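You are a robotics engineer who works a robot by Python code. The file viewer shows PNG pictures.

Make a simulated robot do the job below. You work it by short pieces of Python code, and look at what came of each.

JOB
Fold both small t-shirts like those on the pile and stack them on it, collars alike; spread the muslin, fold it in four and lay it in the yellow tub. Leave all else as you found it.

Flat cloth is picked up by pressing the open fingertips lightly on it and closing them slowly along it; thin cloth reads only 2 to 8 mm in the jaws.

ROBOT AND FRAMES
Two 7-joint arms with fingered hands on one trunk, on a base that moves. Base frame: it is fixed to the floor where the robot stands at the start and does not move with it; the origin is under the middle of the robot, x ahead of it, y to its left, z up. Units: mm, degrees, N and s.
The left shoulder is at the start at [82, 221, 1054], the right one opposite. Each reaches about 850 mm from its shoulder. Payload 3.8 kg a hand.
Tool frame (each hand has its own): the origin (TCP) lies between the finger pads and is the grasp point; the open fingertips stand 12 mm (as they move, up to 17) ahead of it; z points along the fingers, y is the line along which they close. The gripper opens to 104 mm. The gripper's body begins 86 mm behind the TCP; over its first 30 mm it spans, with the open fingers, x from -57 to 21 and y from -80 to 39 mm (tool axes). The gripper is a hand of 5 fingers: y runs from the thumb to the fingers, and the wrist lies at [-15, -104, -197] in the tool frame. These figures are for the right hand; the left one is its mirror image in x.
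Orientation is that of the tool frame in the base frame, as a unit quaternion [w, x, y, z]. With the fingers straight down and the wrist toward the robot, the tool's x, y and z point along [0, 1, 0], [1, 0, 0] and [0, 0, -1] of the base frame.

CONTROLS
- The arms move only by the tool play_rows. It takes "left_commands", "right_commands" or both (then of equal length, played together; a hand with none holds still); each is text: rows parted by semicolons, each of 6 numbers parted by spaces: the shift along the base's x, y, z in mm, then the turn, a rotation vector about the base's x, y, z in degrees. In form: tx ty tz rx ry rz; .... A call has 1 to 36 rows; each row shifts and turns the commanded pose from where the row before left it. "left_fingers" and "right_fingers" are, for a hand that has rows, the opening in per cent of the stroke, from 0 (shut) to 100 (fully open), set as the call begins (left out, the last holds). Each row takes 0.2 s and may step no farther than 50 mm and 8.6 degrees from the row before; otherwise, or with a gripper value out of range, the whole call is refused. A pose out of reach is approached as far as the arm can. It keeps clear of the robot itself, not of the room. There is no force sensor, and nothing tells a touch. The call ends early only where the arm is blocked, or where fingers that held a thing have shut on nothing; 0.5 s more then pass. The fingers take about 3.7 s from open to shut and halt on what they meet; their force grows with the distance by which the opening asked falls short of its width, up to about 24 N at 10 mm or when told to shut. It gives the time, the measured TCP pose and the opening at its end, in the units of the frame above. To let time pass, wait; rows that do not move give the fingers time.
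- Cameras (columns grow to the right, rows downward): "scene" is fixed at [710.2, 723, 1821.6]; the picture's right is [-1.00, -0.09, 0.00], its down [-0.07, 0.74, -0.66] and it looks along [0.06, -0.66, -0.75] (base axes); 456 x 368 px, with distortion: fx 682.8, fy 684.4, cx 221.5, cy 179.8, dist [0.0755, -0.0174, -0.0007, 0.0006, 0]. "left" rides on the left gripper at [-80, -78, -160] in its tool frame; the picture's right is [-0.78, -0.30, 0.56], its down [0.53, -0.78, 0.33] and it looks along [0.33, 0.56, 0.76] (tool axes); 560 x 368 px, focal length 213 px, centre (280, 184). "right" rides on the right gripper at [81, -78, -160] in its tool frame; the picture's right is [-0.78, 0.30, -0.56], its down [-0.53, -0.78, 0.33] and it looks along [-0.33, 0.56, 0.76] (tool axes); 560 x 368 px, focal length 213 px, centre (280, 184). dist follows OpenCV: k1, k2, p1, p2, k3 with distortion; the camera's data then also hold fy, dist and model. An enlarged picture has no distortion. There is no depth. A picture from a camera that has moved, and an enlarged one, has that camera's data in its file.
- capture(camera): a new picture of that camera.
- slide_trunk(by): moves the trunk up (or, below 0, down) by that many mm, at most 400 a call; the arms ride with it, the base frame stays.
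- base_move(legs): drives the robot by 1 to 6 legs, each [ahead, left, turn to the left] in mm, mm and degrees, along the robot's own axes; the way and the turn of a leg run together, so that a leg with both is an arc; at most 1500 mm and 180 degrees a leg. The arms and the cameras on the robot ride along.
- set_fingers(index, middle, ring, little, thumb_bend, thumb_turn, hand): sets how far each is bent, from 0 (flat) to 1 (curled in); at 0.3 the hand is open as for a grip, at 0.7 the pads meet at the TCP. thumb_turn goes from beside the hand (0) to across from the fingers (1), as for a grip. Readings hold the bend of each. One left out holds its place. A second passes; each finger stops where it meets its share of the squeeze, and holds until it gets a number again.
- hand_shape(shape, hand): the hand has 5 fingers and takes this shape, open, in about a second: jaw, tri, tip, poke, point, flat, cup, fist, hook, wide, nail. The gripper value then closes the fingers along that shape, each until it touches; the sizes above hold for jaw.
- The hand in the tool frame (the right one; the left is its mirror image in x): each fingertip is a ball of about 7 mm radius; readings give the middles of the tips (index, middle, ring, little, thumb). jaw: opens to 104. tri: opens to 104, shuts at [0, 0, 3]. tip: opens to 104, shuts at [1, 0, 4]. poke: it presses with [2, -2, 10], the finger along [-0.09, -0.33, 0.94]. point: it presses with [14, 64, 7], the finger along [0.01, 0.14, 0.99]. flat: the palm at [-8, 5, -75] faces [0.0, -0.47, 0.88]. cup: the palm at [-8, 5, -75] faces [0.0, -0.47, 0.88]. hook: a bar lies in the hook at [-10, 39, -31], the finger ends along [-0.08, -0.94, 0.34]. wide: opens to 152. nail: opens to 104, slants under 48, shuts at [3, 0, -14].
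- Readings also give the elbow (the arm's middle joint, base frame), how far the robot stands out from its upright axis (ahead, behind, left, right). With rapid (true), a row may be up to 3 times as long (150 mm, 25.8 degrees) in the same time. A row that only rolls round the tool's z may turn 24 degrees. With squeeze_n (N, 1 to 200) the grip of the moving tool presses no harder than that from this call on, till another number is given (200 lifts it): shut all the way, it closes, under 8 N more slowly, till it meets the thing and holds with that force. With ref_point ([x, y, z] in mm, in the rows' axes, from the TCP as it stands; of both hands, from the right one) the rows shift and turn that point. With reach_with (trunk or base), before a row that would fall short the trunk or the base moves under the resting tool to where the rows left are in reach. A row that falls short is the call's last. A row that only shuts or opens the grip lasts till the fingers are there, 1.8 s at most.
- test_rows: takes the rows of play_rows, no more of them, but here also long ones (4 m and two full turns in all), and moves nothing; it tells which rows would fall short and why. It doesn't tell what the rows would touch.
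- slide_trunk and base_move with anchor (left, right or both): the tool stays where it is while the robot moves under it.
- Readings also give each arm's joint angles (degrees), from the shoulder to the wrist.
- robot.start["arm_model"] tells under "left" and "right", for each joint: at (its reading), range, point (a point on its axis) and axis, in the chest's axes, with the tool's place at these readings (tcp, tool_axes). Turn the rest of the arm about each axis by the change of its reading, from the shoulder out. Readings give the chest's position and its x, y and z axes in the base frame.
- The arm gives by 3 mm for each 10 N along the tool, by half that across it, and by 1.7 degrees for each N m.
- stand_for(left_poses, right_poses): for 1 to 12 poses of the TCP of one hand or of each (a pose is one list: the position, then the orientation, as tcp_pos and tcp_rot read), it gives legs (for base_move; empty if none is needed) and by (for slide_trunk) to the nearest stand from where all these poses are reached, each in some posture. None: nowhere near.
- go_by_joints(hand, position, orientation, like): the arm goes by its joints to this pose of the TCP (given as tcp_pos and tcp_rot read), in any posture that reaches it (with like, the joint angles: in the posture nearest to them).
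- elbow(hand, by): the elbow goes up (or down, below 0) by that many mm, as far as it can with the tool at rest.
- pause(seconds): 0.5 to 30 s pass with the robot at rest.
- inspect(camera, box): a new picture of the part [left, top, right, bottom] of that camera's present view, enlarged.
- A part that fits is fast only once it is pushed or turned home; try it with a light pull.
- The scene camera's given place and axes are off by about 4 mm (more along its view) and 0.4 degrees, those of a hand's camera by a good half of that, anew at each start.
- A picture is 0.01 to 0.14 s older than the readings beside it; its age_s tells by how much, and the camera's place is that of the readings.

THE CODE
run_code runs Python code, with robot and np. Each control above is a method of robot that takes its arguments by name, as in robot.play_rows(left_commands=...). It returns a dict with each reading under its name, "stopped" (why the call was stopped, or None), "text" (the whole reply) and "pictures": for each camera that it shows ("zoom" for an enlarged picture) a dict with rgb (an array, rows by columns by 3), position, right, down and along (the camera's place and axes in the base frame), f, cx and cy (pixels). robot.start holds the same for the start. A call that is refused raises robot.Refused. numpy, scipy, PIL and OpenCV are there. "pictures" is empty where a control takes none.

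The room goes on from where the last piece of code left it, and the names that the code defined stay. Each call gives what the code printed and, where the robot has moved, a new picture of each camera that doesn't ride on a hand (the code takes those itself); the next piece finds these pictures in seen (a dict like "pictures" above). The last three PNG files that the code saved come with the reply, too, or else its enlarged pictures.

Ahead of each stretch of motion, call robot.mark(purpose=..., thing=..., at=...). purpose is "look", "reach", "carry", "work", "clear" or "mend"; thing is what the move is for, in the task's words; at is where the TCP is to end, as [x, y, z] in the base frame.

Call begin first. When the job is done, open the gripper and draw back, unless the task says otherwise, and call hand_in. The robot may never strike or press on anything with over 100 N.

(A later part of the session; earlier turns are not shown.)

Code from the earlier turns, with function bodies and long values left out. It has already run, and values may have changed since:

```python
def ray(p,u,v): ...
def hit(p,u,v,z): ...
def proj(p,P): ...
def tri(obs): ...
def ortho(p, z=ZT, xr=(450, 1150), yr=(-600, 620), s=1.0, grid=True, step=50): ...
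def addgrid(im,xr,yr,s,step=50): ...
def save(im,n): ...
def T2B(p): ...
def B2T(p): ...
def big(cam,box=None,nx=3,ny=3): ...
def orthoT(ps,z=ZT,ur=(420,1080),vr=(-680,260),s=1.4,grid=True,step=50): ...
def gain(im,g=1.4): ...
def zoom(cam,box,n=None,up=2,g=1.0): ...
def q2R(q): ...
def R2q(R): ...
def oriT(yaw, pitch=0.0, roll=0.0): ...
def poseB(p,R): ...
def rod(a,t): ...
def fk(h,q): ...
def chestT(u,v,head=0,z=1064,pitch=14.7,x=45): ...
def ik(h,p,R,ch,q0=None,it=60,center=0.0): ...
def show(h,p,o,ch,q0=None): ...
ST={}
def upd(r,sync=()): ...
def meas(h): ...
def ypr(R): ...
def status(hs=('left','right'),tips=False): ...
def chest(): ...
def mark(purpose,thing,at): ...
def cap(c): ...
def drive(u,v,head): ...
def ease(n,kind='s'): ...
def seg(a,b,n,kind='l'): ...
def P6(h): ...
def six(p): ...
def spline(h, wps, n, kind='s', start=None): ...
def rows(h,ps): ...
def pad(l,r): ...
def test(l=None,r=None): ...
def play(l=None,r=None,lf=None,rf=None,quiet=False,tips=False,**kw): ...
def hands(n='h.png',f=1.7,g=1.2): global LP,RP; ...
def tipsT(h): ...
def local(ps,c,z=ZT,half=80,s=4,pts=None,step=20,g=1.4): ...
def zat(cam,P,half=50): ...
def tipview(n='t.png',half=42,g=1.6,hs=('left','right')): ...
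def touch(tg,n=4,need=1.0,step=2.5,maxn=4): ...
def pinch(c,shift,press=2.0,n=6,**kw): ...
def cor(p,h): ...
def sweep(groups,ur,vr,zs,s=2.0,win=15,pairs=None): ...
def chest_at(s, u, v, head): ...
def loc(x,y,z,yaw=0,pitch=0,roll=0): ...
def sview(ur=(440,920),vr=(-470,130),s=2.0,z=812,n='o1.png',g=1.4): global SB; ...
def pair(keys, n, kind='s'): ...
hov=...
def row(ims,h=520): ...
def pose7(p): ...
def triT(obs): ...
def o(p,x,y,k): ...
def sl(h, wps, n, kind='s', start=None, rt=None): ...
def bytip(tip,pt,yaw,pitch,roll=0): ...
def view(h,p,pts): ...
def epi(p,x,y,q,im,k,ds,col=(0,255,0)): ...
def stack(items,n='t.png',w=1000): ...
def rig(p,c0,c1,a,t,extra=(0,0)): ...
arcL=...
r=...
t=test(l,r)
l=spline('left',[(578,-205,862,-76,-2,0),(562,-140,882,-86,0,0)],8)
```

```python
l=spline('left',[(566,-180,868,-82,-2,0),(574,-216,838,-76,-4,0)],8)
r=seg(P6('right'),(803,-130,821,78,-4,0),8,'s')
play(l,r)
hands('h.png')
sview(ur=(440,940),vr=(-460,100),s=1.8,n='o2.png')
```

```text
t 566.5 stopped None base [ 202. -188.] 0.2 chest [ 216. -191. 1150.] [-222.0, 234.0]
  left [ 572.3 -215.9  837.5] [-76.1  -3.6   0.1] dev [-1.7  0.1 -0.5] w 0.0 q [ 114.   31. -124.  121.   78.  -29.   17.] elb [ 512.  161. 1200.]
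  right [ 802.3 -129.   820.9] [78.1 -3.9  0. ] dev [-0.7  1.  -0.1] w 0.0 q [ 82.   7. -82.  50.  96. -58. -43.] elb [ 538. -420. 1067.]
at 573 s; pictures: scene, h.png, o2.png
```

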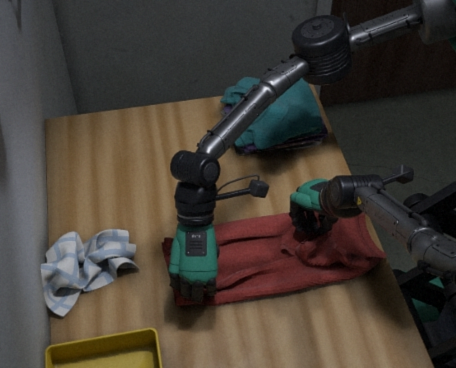

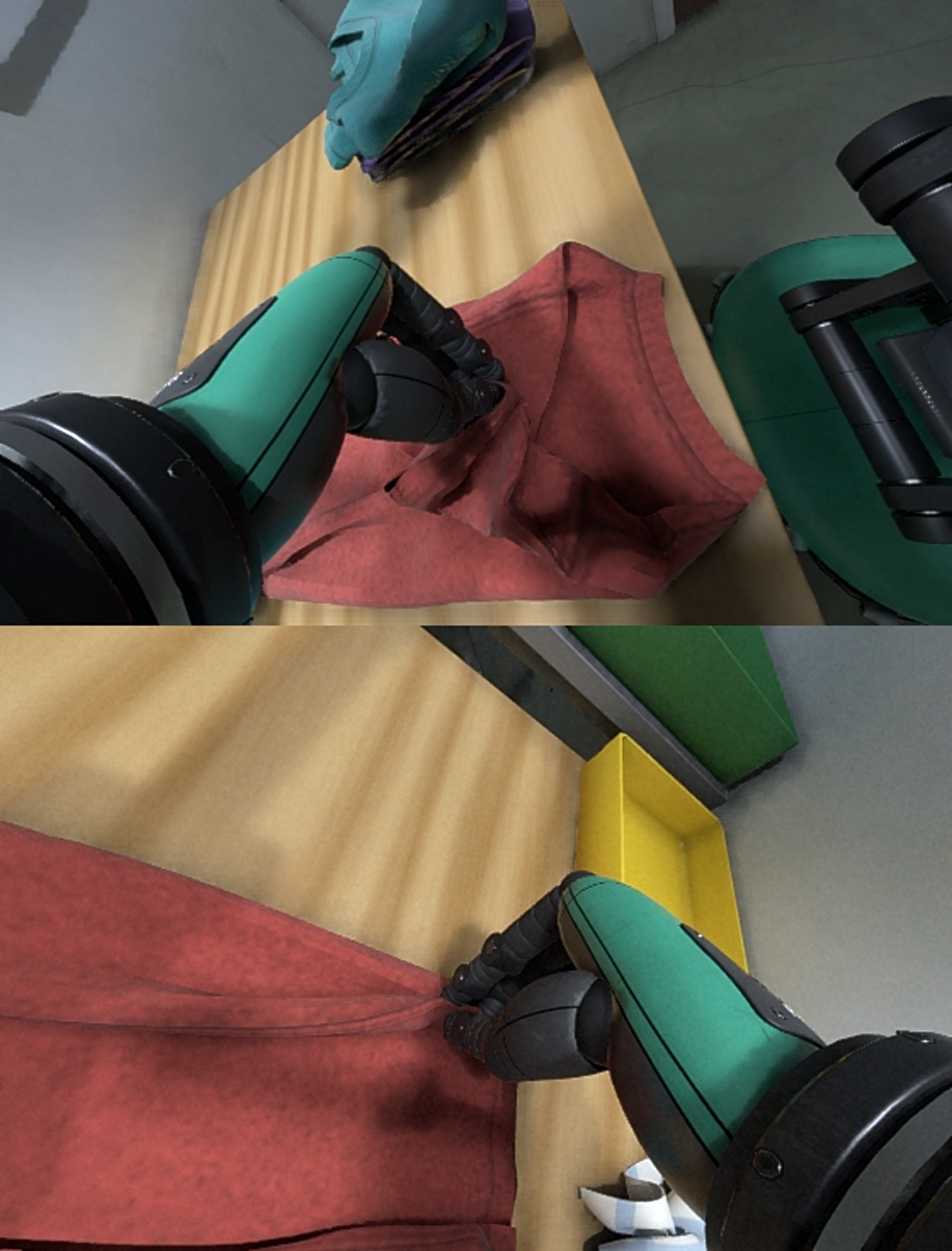

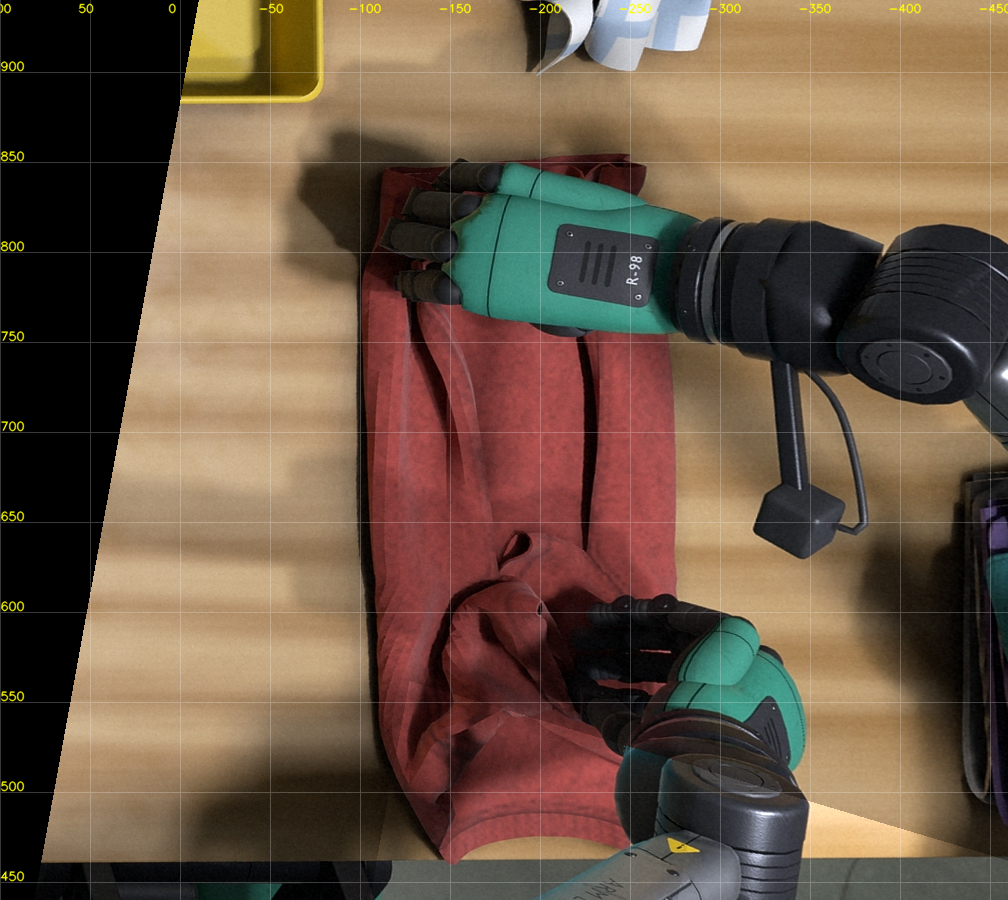

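```python
mark('clear','red t-shirt: left flap',[580,-245,865])
l=seg(P6('left'),(577,-232,839,-76,-4,0),5)+seg((577,-232,839,-76,-4,0),(582,-245,868,-74,-4,0),4,'s')
r=seg(P6('right'),(801,-148,823,78,-4,0),5)+seg((801,-148,823,78,-4,0),(802,-168,845,72,-4,0),4,'s')
play(l,r,lf=28,rf=28)
hands('h.png')
sview(ur=(440,940),vr=(-460,100),s=1.8,n='o2.png')
C=zat('scene',[560,-180,820],40); D=zat('scene',[800,-170,815],40); stack([(C,1.8),(D,1.8)],'t1.png',800)
```

```text
t 575.6 stopped None base [ 202. -188.] 0.2 chest [ 216. -191. 1149.] [-222.0, 234.0]
  left [ 579.8 -244.3  867.8] [-74.2  -4.1   0.2] dev [-2.2  0.7 -0.2] w 30.2 q [ 117.   27. -120.  118.   83.  -32.   20.] elb [ 518.  139. 1215.]
  right [ 800.1 -167.8  844.5] [71.9 -4.  -0.1] dev [-1.9  0.2 -0.5] w 29.4 q [ 84.  17. -82.  63.  93. -58. -32.] elb [ 535. -471. 1075.]
at 576 s; pictures: scene, h.png, o2.png, t1.png
```

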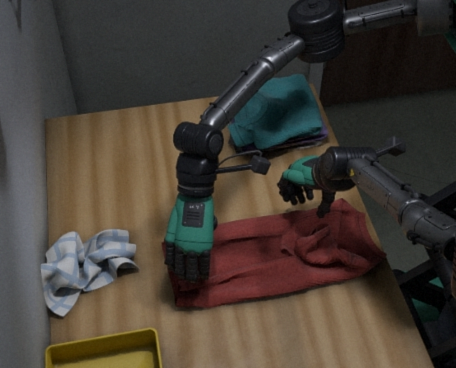

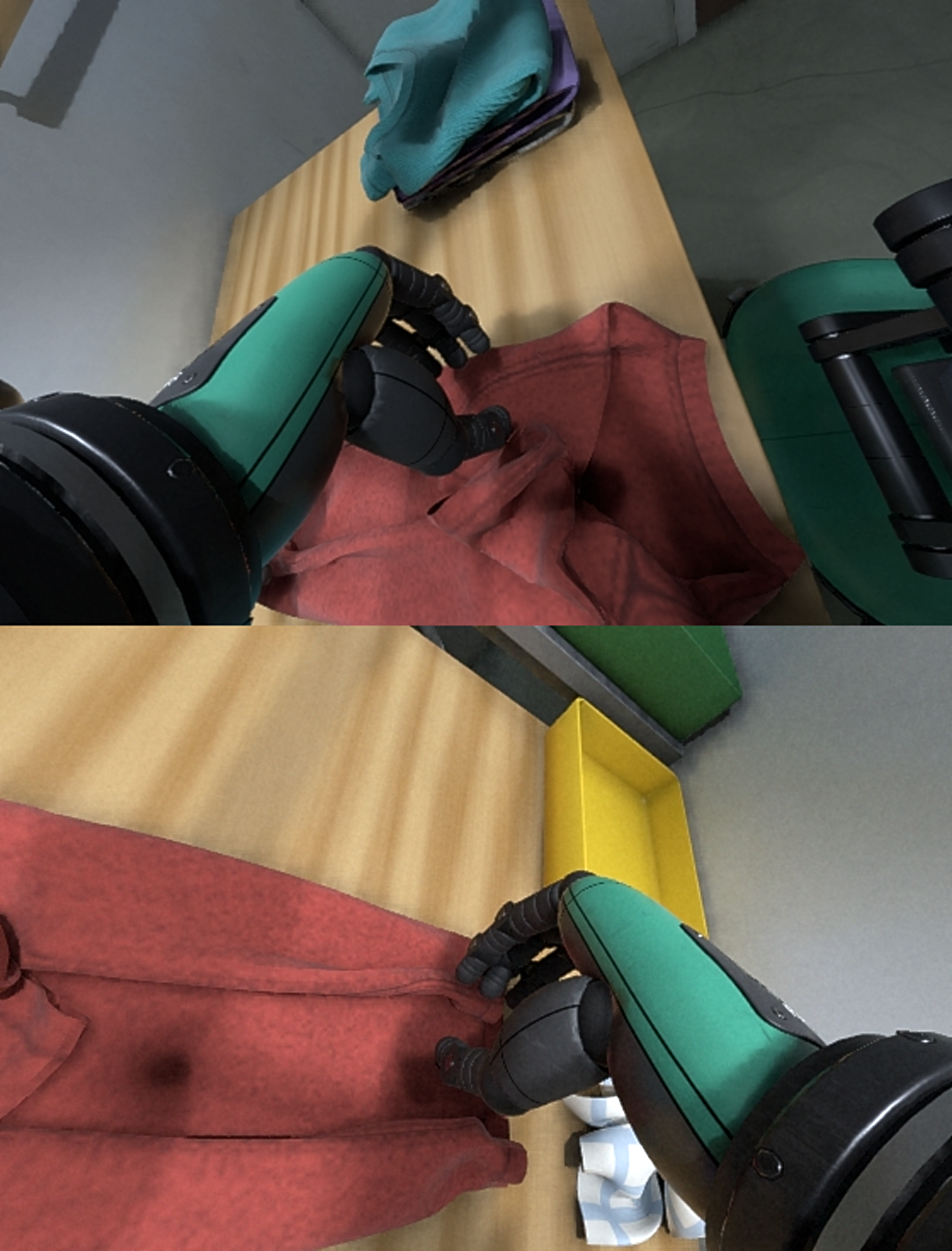

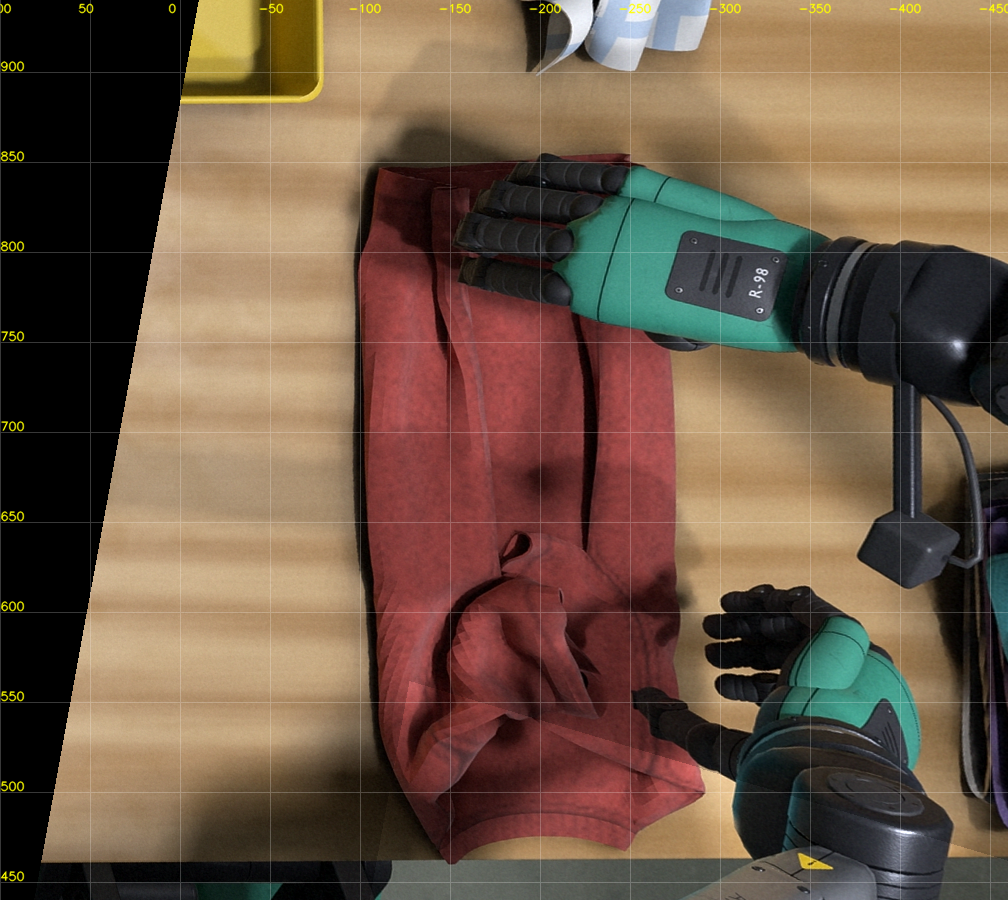

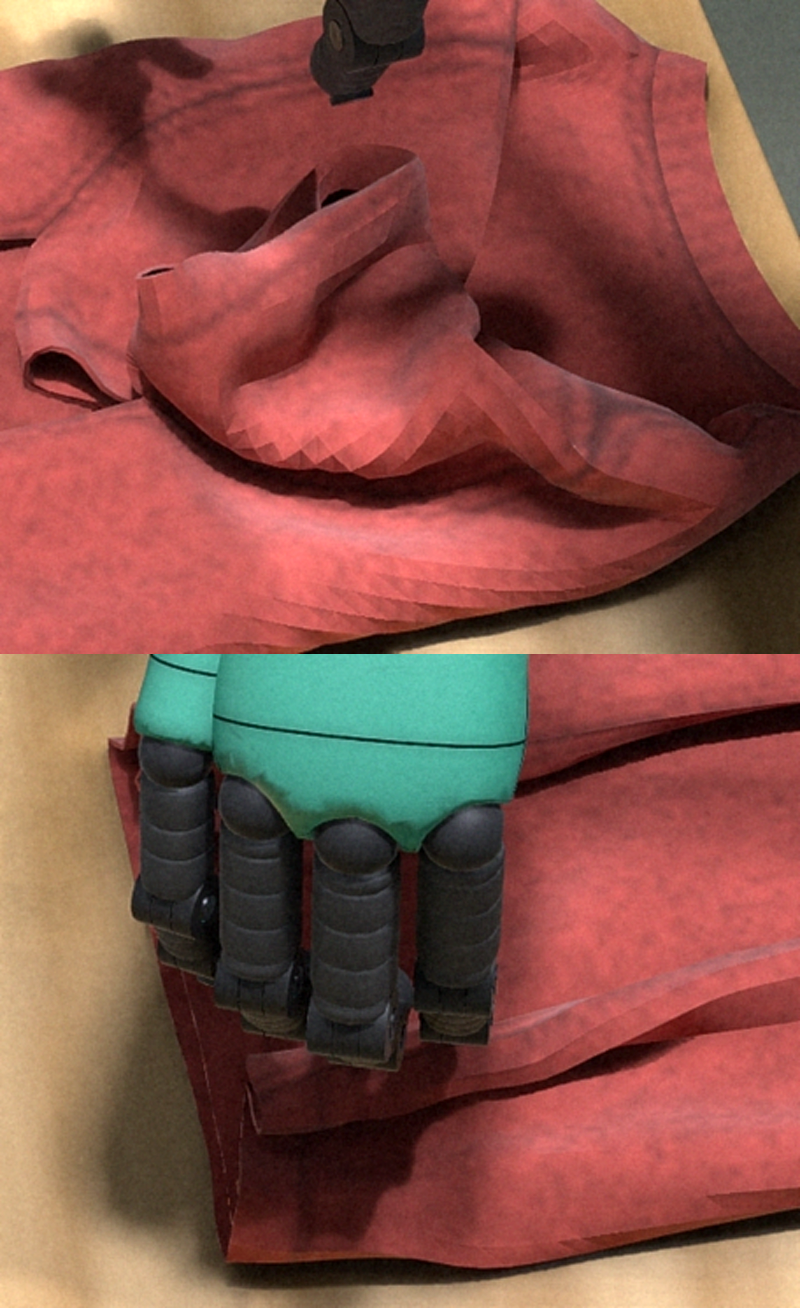

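```python
l=spline('left',[(574,-180,878,-84,-8,0),(570,-118,862,-88,-10,0),(570,-112,843,-88,-10,0)],8)
l+=spline('left',[(572,-170,843,-88,-10,0),(577,-232,840,-86,-10,0)],9,start=l[-1])
r=spline('right',[(796,-150,842,74,-8,0),(792,-144,824,76,-10,0)],8)
r+=spline('right',[(793,-175,822,76,-10,0),(794,-205,821,74,-12,0)],9,start=r[-1])
t=test(l,r)
if t['text'].startswith('every'):
    mark('work','red t-shirt: smooth the left sleeve and flap',[577,-232,840])
    play(l,r)
    hands('h.png')
    sview(ur=(440,940),vr=(-460,100),s=1.8,n='o2.png')
    C=zat('scene',[560,-180,820],40); D=zat('scene',[800,-170,815],40); stack([(C,1.8),(D,1.8)],'t1.png',800)
```

```text
left 17 max step 26.6 mm 3.3 deg
right 17 max step 8.5 mm 1.2 deg
every row is in reach
left fingertips at the last pose, as now bent (base frame): [[618.0, -88.0, 832.0], [634.0, -82.0, 832.0], [650.0, -77.0, 835.0], [666.0, -77.0, 847.0], [609.0, -45.0, 841.0]]
right fingertips at the last pose, as now bent (base frame): [[813.0, 40.0, 812.0], [830.0, 39.0, 813.0], [847.0, 41.0, 816.0], [862.0, 45.0, 829.0], [819.0, -4.0, 823.0]]
t 579.5 stopped None base [ 202. -188.] 0.2 chest [ 216. -191. 1149.] [-222.0, 234.0]
  left [ 575.  -231.8  840. ] [-86.3 -10.3  -0.2] dev [-2.   0.2  0. ] w 30.2 q [ 112.   24. -119.  113.   95.  -37.   -3.] elb [ 527.  127. 1197.]
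  right [ 793.  -204.2  820.5] [ 74.6 -12.    0.2] dev [-1.   0.8 -0.5] w 29.4 q [ 85.  17. -86.  60.  93. -63. -35.] elb [ 535. -470. 1078.]
at 579 s; pictures: scene, h.png, o2.png, t1.png
```

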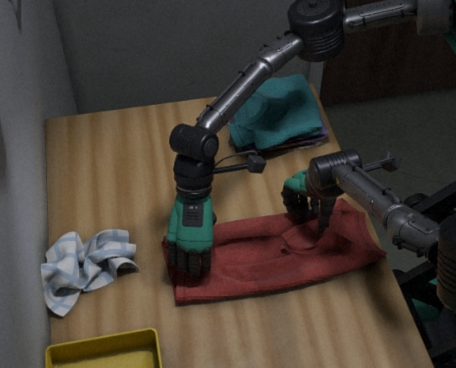

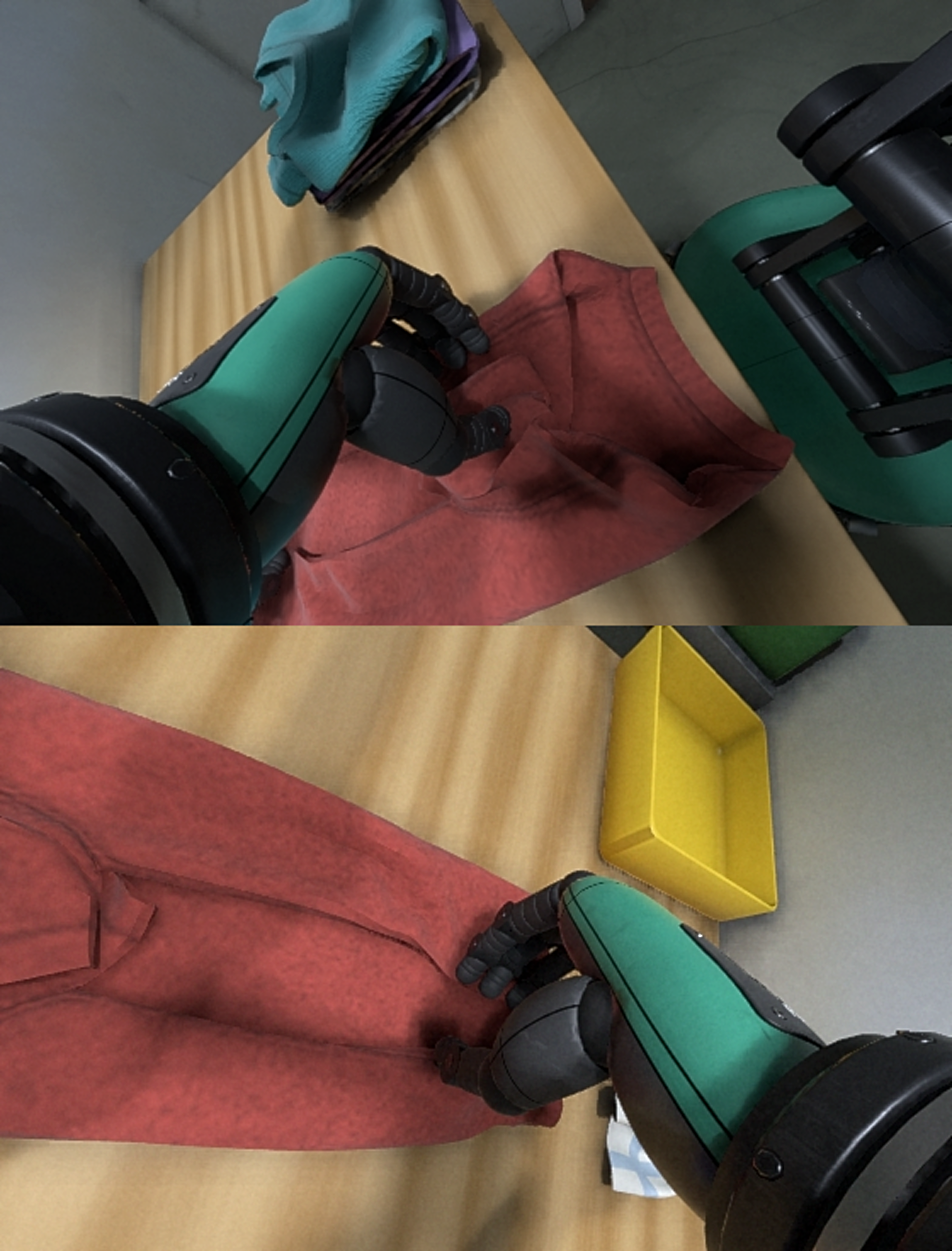

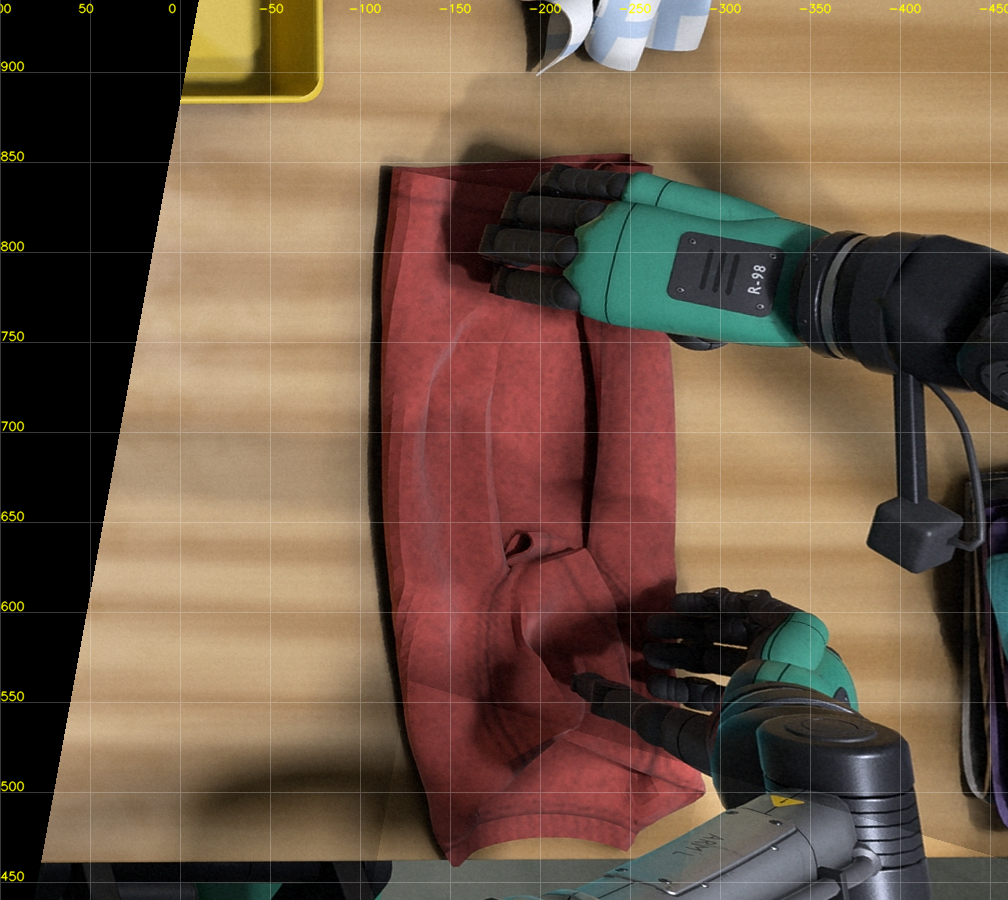

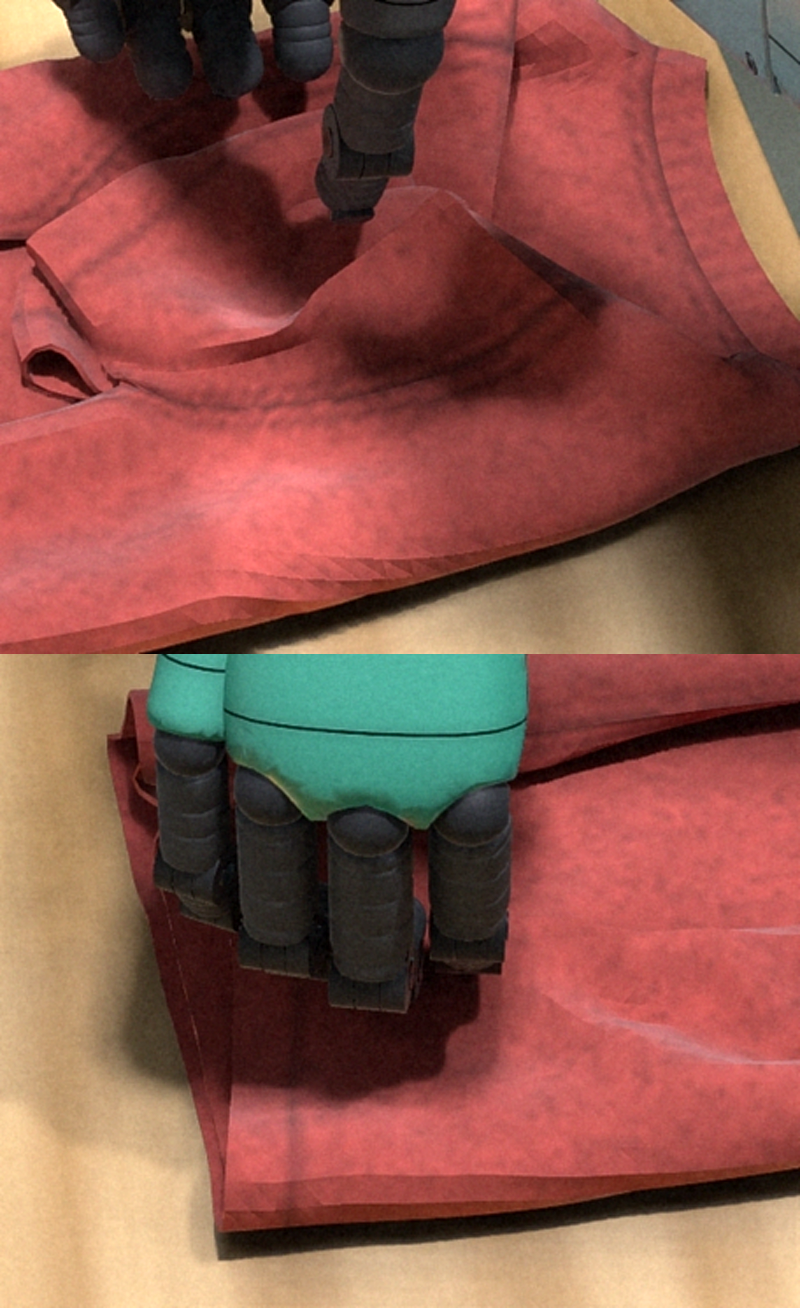

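```python
l=spline('left',[(556,-200,856,-86,-12,0),(532,-160,848,-86,-12,0),(528,-152,836,-86,-12,0)],7)
l+=seg(l[-1],(524,-112,835,-86,-12,0),6,'s')
r=seg(P6('right'),(795,-180,821,74,-12,0),13,'s')
t=test(l,r)
if t['text'].startswith('every'):
    mark('work','red t-shirt: even out the left flap',[524,-112,835])
    play(l,r)
    hands('h.png')
    sview(ur=(440,940),vr=(-460,100),s=1.8,n='o2.png')
```

```text
left 13 max step 19.4 mm 0.9 deg
right 13 max step 2.4 mm 0.0 deg
every row is in reach
left fingertips at the last pose, as now bent (base frame): [[534.0, 13.0, 826.0], [550.0, 19.0, 826.0], [566.0, 24.0, 829.0], [582.0, 24.0, 841.0], [525.0, 57.0, 837.0]]
right fingertips at the last pose, as now bent (base frame): [[807.0, 64.0, 812.0], [824.0, 63.0, 813.0], [841.0, 65.0, 816.0], [856.0, 69.0, 829.0], [813.0, 20.0, 823.0]]
t 582.4 stopped None base [ 202. -188.] 0.2 chest [ 216. -191. 1149.] [-222.0, 234.0]
  left [ 522.3 -111.5  834.9] [-86.4 -11.8  -0.1] dev [-1.7  0.5 -0.1] w 30.2 q [ 114.   52. -124.  133.   85.  -42.   -8.] elb [ 453.  243. 1180.]
  right [ 794.3 -179.4  821. ] [ 74.4 -12.1   0.1] dev [-0.7  0.6  0. ] w 29.4 q [ 85.  13. -86.  57.  92. -63. -34.] elb [ 539. -449. 1077.]
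at 582 s; pictures: scene, h.png, o2.png
```

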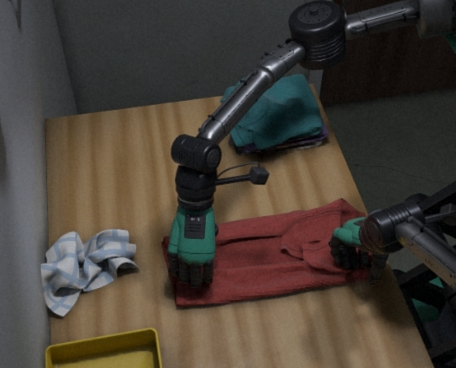

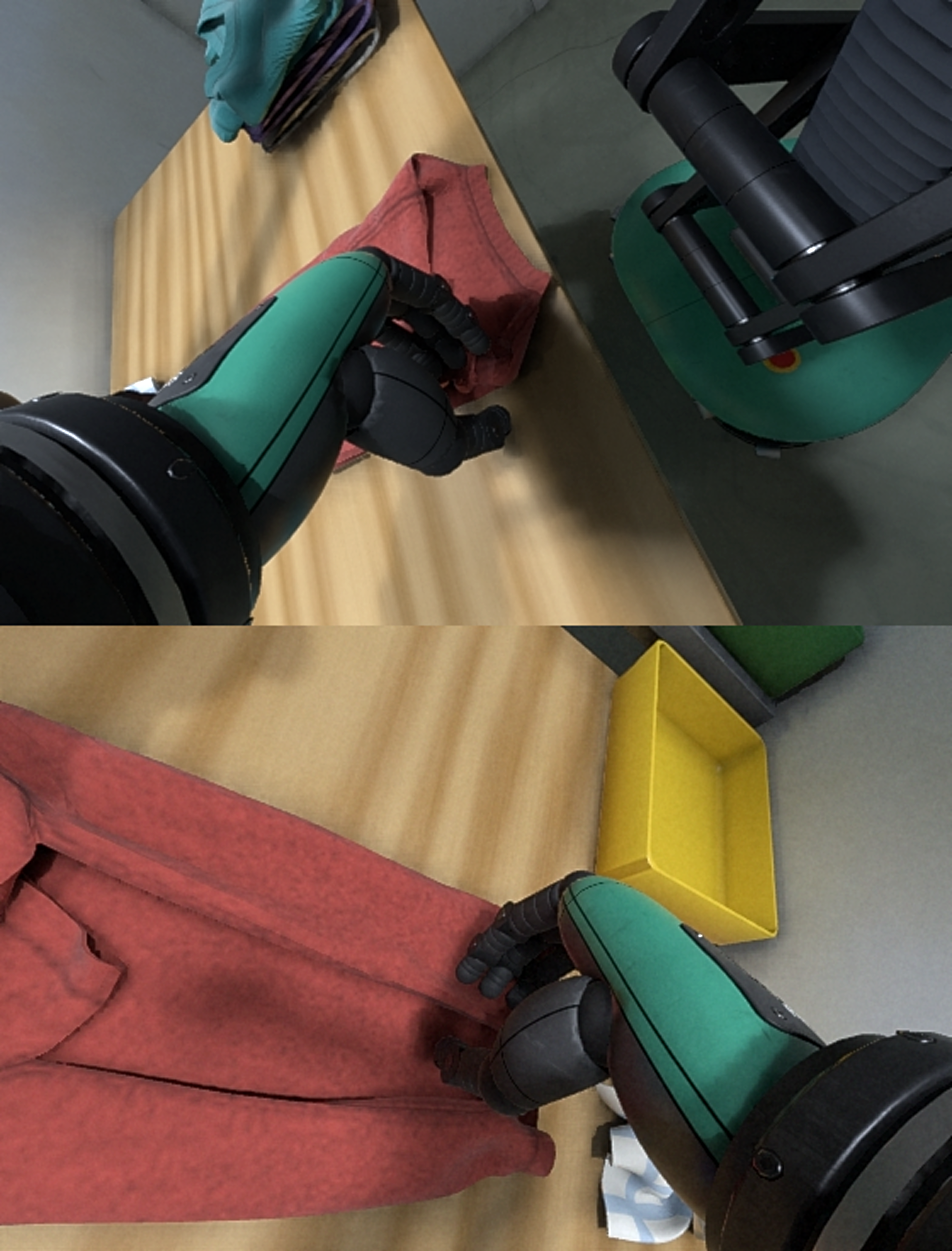

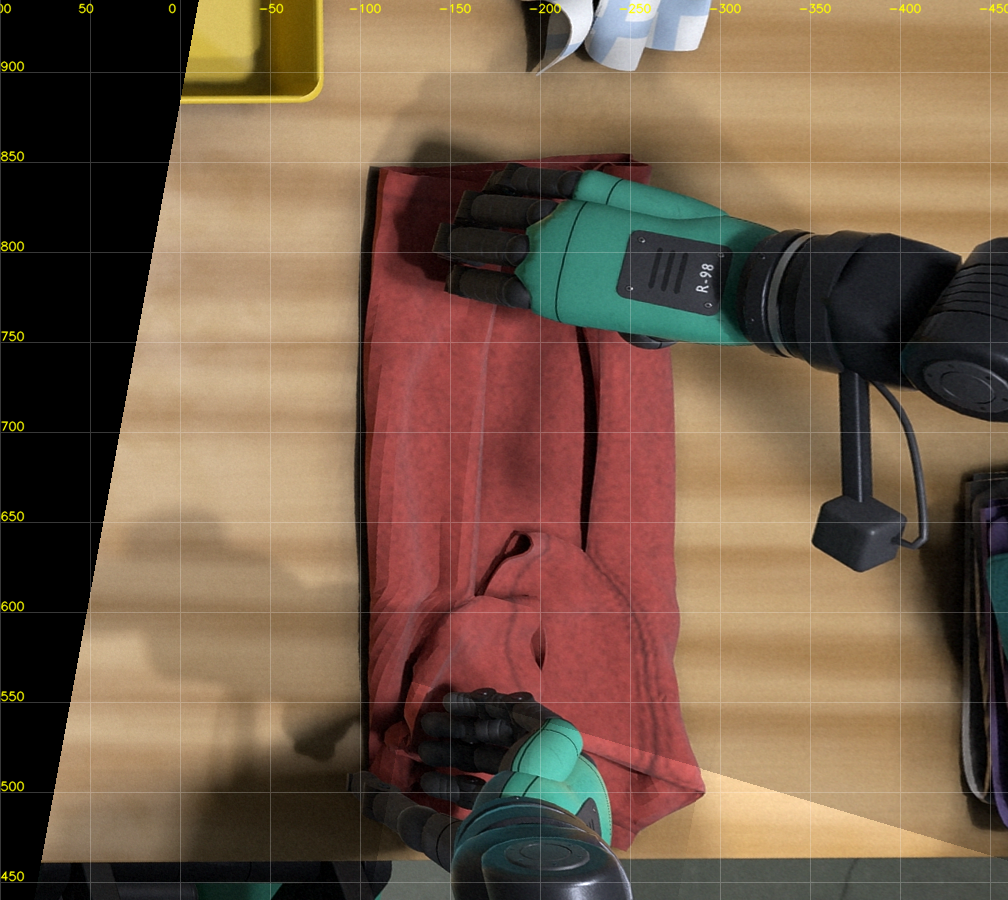

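```python
l=spline('left',[(526,-122,850,-84,-8,0),(535,-135,880,-70,-2,0)],8)
r=spline('right',[(792,-200,834,78,-16,0),(790,-222,826,82,-20,0),(790,-223,817,82,-20,0)],8)
t=test(l,r+[six((817,-224,814,82,-20,0))])
if t['text'].startswith('every'):
    mark('work','red t-shirt: slide it back from the front edge',[817,-224,815])
    play(l,r,quiet=True)
    c=touch(dict(right=[790,-223,814.5,82,-20,0]),n=1,need=0.8,step=2)
    a=c['right'].copy(); a[2]-=1.5; b=a.copy(); b[:2]+=[27,-1]
    play(None,seg(a,b,6,'s'))
    hands('h.png')
    sview(ur=(440,940),vr=(-460,100),s=1.8,n='o2.png')
    C=zat('scene',[560,-180,820],40); stack([(C,1.8)],'t1.png',900)
```

```text
left 9 max step 9.2 mm 3.0 deg
right 9 max step 27.2 mm 2.6 deg
every row is in reach
left fingertips at the last pose, as now bent (base frame): [[557.0, -6.0, 875.0], [571.0, 4.0, 875.0], [585.0, 14.0, 878.0], [599.0, 20.0, 891.0], [536.0, 34.0, 878.0]]
right fingertips at the last pose, as now bent (base frame): [[837.0, 25.0, 803.0], [854.0, 27.0, 803.0], [871.0, 31.0, 806.0], [885.0, 40.0, 818.0], [849.0, -15.0, 819.0]]
touch {'right': (np.float64(814.5), np.float64(1.0))} None
t 586.5 stopped None base [ 202. -188.] 0.2 chest [ 215. -191. 1149.] [-222.0, 234.0]
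  right [ 815.3 -223.   816. ] [ 82.2 -19.8   0. ] dev [-1.7  1.   2. ] w 29.4 q [ 86.   7. -87.  41.  94. -71. -50.] elb [ 543. -417. 1085.]
at 586 s; pictures: scene, h.png, o2.png, t1.png
```

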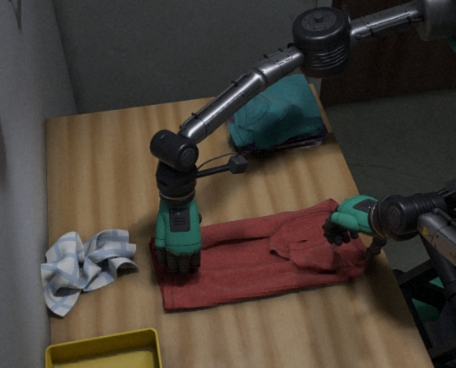

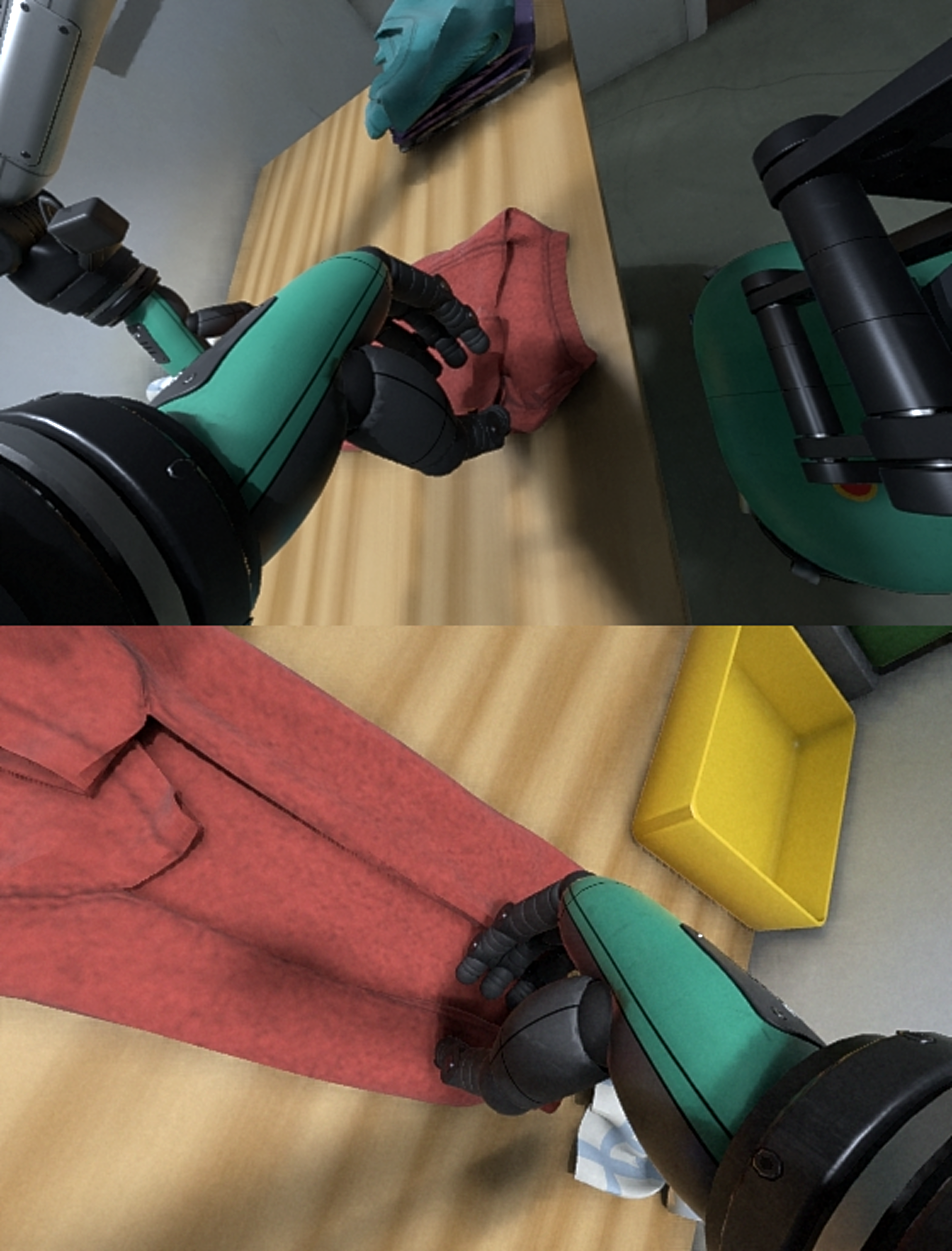

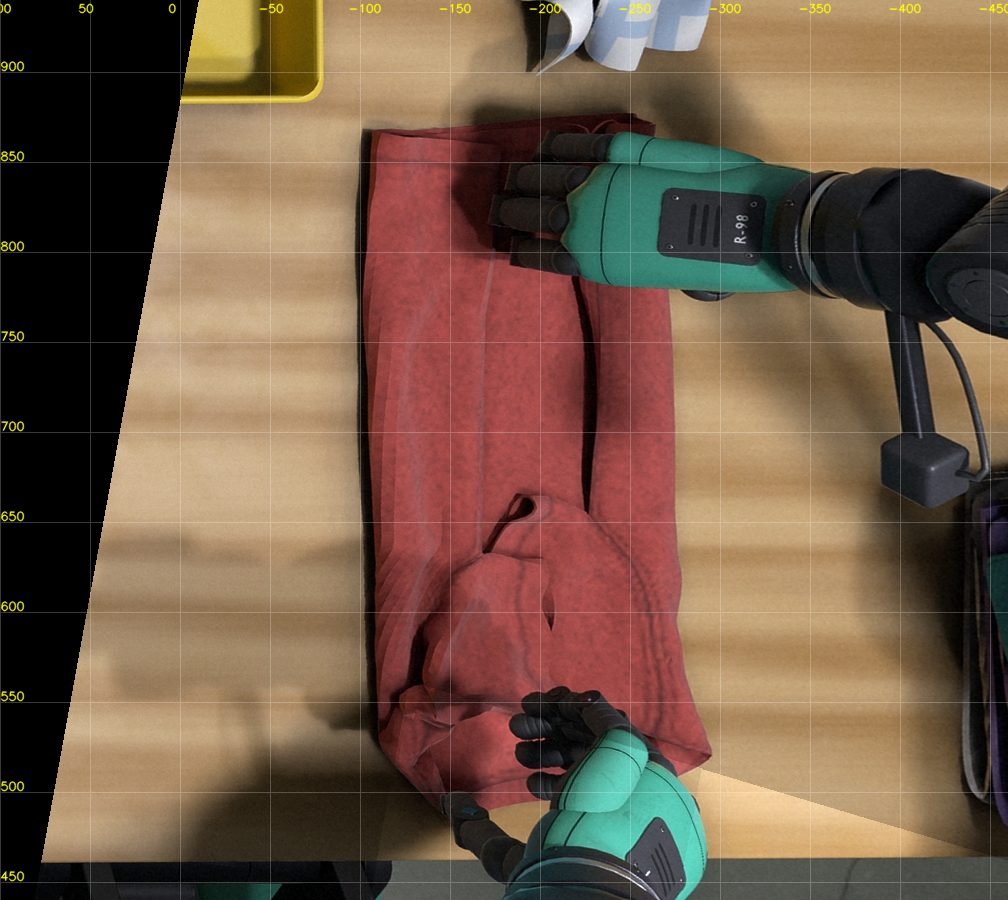

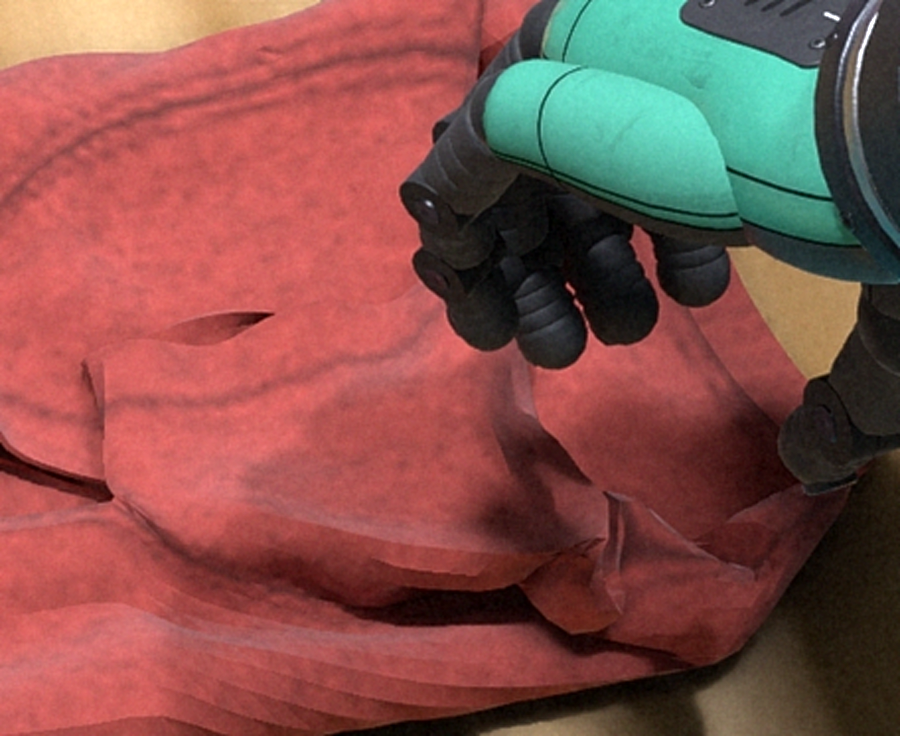

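```python
mark('reach','red t-shirt: shoulders',[516,-208,815])
res=robot.slide_trunk(by=55); upd(res,('left','right')); status()
l=spline('left',[(524,-146,890,-50,4,-4),(519,-149,850,-40,8,-5)],14)
r=spline('right',[(720,-245,900,70,-10,2),(570,-266,895,42,4,4),(514,-268,842,33,8,5)],14)
t=test(l,r)
arcl=[(519,-149,816,-40,8,-5),(600,-144,925,-38,-2,-5),(685,-140,950,-36,-10,-5),(775,-136,920,-34,-18,-5),(828,-134,856,-33,-22,-5)]
arcr=[(514,-268,808,33,8,5),(595,-264,917,34,-2,5),(680,-260,942,35,-10,5),(770,-256,912,36,-18,5),(826,-254,848,37,-22,5)]
t2=test(l+[six(w) for w in arcl],r+[six(w) for w in arcr])
```

```text
t 587.7 stopped None base [ 202. -188.] 0.2 chest [ 199. -191. 1206.] [-277.0, 179.0]
  left [ 532.8 -134.2  934.5] [-70.2  -2.2   0.1] dev [0. 0. 0.] w 30.2 q [ 71.  60. -80. 136.  72. -56.   5.] elb [ 396.  269. 1139.]
  right [ 815.6 -223.8  867.1] [ 82.3 -19.8   0.1] dev [0. 0. 0.] w 31.1 q [ 74.  -5. -45.  25.  55. -80. -61.] elb [ 516. -364. 1121.]
left 14 max step 9.0 mm 2.9 deg
right 14 max step 30.5 mm 6.6 deg
every row is in reach
left fingertips at the last pose, as now bent (base frame): [[558.0, -17.0, 850.0], [565.0, -2.0, 849.0], [572.0, 14.0, 850.0], [580.0, 28.0, 862.0], [520.0, 7.0, 844.0]]
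right fingertips at the last pose, as now bent (base frame): [[578.0, -97.0, 843.0], [591.0, -108.0, 842.0], [603.0, -119.0, 844.0], [616.0, -130.0, 856.0], [553.0, -134.0, 838.0]]
left 19 max step 135.9 mm 10.2 deg
right 19 max step 135.9 mm 10.0 deg
every row is in reach
left fingertips at the last pose, as now bent (base frame): [[850.0, 85.0, 845.0], [855.0, 101.0, 844.0], [860.0, 117.0, 845.0], [872.0, 131.0, 855.0], [812.0, 103.0, 862.0]]
right fingertips at the last pose, as now bent (base frame): [[871.0, 0.0, 838.0], [884.0, -11.0, 837.0], [898.0, -20.0, 839.0], [915.0, -25.0, 849.0], [850.0, -37.0, 856.0]]
at 588 s; pictures: scene
```

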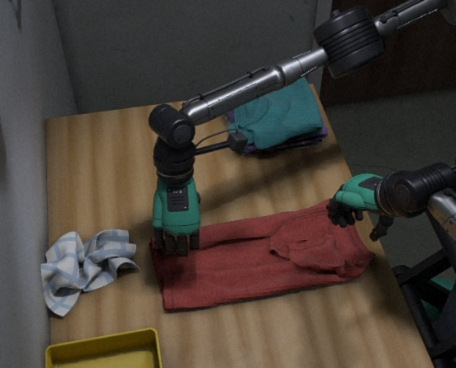

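```python
play(l,r,lf=31,rf=31)
hov(zl=810,zr=803)
sview(ur=(440,940),vr=(-460,100),s=1.8,n='o2.png')
```

```text
t 591.0 stopped None base [ 202. -188.] 0.2 chest [ 199. -191. 1206.] [-277.0, 179.0]
  left [ 519.  -149.4  850.9] [-39.9   8.1  -5.2] dev [ 0.  -0.4  0.9] w 32.5 q [ 46.  62. -82. 139.  18. -48.  52.] elb [ 350.  272. 1081.]
  right [ 513.2 -267.6  843.9] [32.9  7.8  4.8] dev [-0.8  0.4  1.9] w 32.5 q [-14.  40. -25. 142.  19. -58.  16.] elb [ 188. -593.  976.]
at 591 s; pictures: scene, o1.png, o2.png
```

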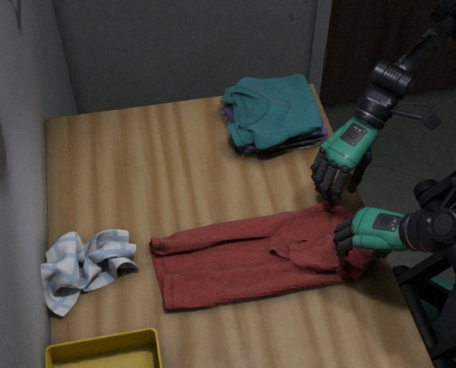

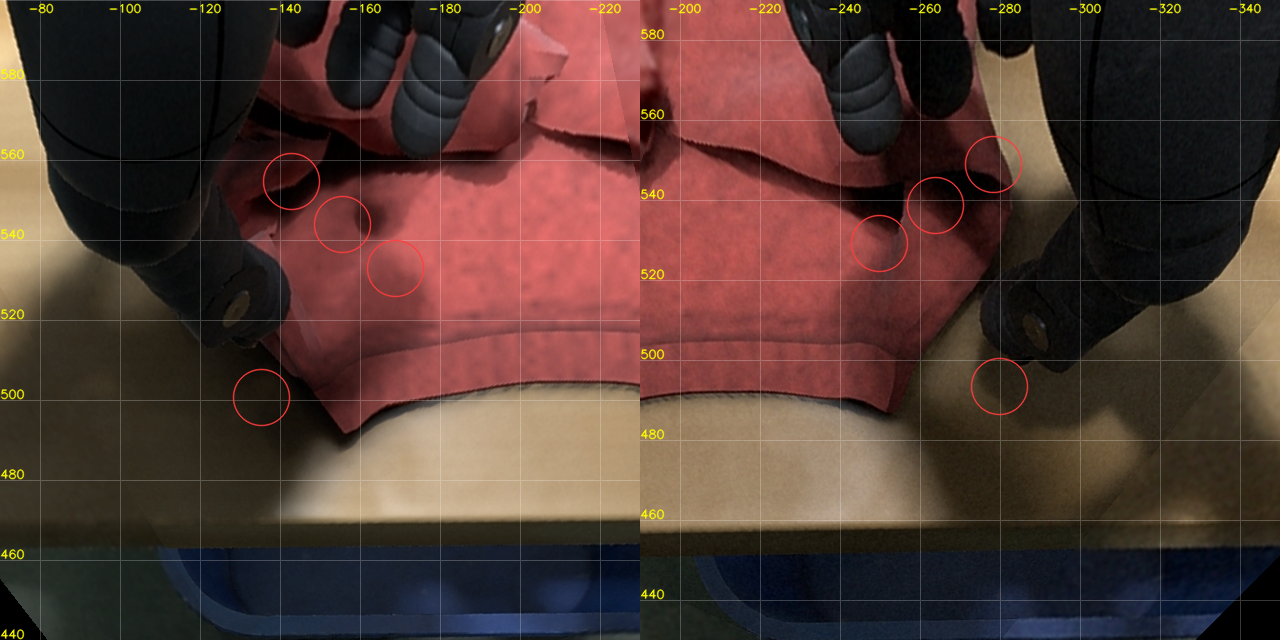

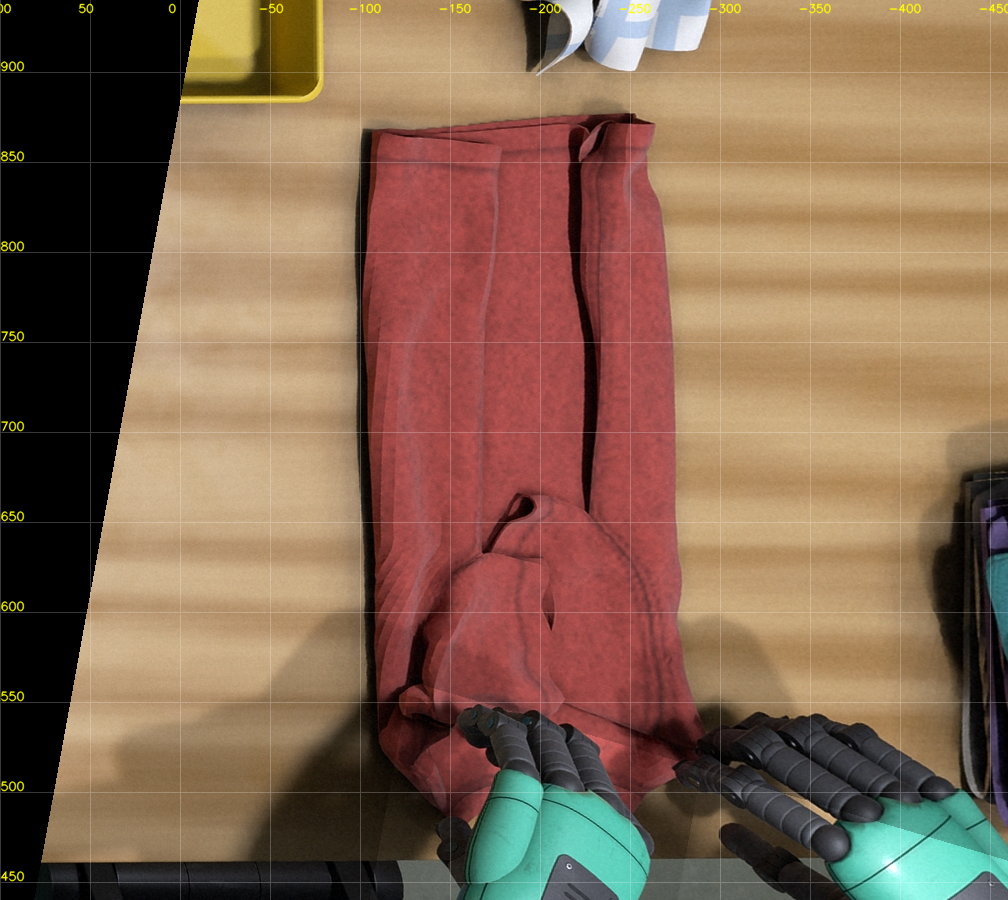

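```python
c=touch(dict(left=[523,-149,817,-40,8,-4],right=[520,-261,809,33,8,4]),n=5,need=1.2)
pinch(c,dict(left=[9,-8],right=[10,7]),press=2.0,n=6)
tipview('t.png',half=45,g=1.7)
```

```text
touch {'left': (np.float64(817.0), np.float64(2.4)), 'right': (np.float64(809.0), np.float64(2.7))} None
t 594.5 stopped None base [ 202. -188.] 0.2 chest [ 199. -191. 1206.] [-277.0, 179.0]
  left [ 532.5 -158.6  819.6] [-40.3   8.2  -4. ] dev [ 0.5 -1.6  2.2] w 0.0 q [ 44.  57. -82. 132.  14. -47.  52.] elb [ 357.  258. 1061.]
    tips [[-7.5, -2.6, 1.7], [13.3, 1.6, 4.6], [27.1, -1.7, -2.0], [42.0, 1.0, -13.0], [1.2, -5.9, 4.1]] [0.71, 0.71, 0.72, 0.72, 0.7, 1.0]
  right [ 530.7 -253.2  812.8] [33.   7.9  3.8] dev [0.7 0.8 3.1] w 0.0 q [-11.  36. -29. 135.  15. -56.  14.] elb [ 197. -571.  959.]
    tips [[7.6, 2.6, 3.9], [-11.4, 1.1, 3.8], [-28.0, 0.2, 1.2], [-42.8, 2.1, -12.0], [-0.2, -10.0, 4.2]] [0.7, 0.71, 0.72, 0.72, 0.7, 1.0]
at 595 s; pictures: scene, t.png
```

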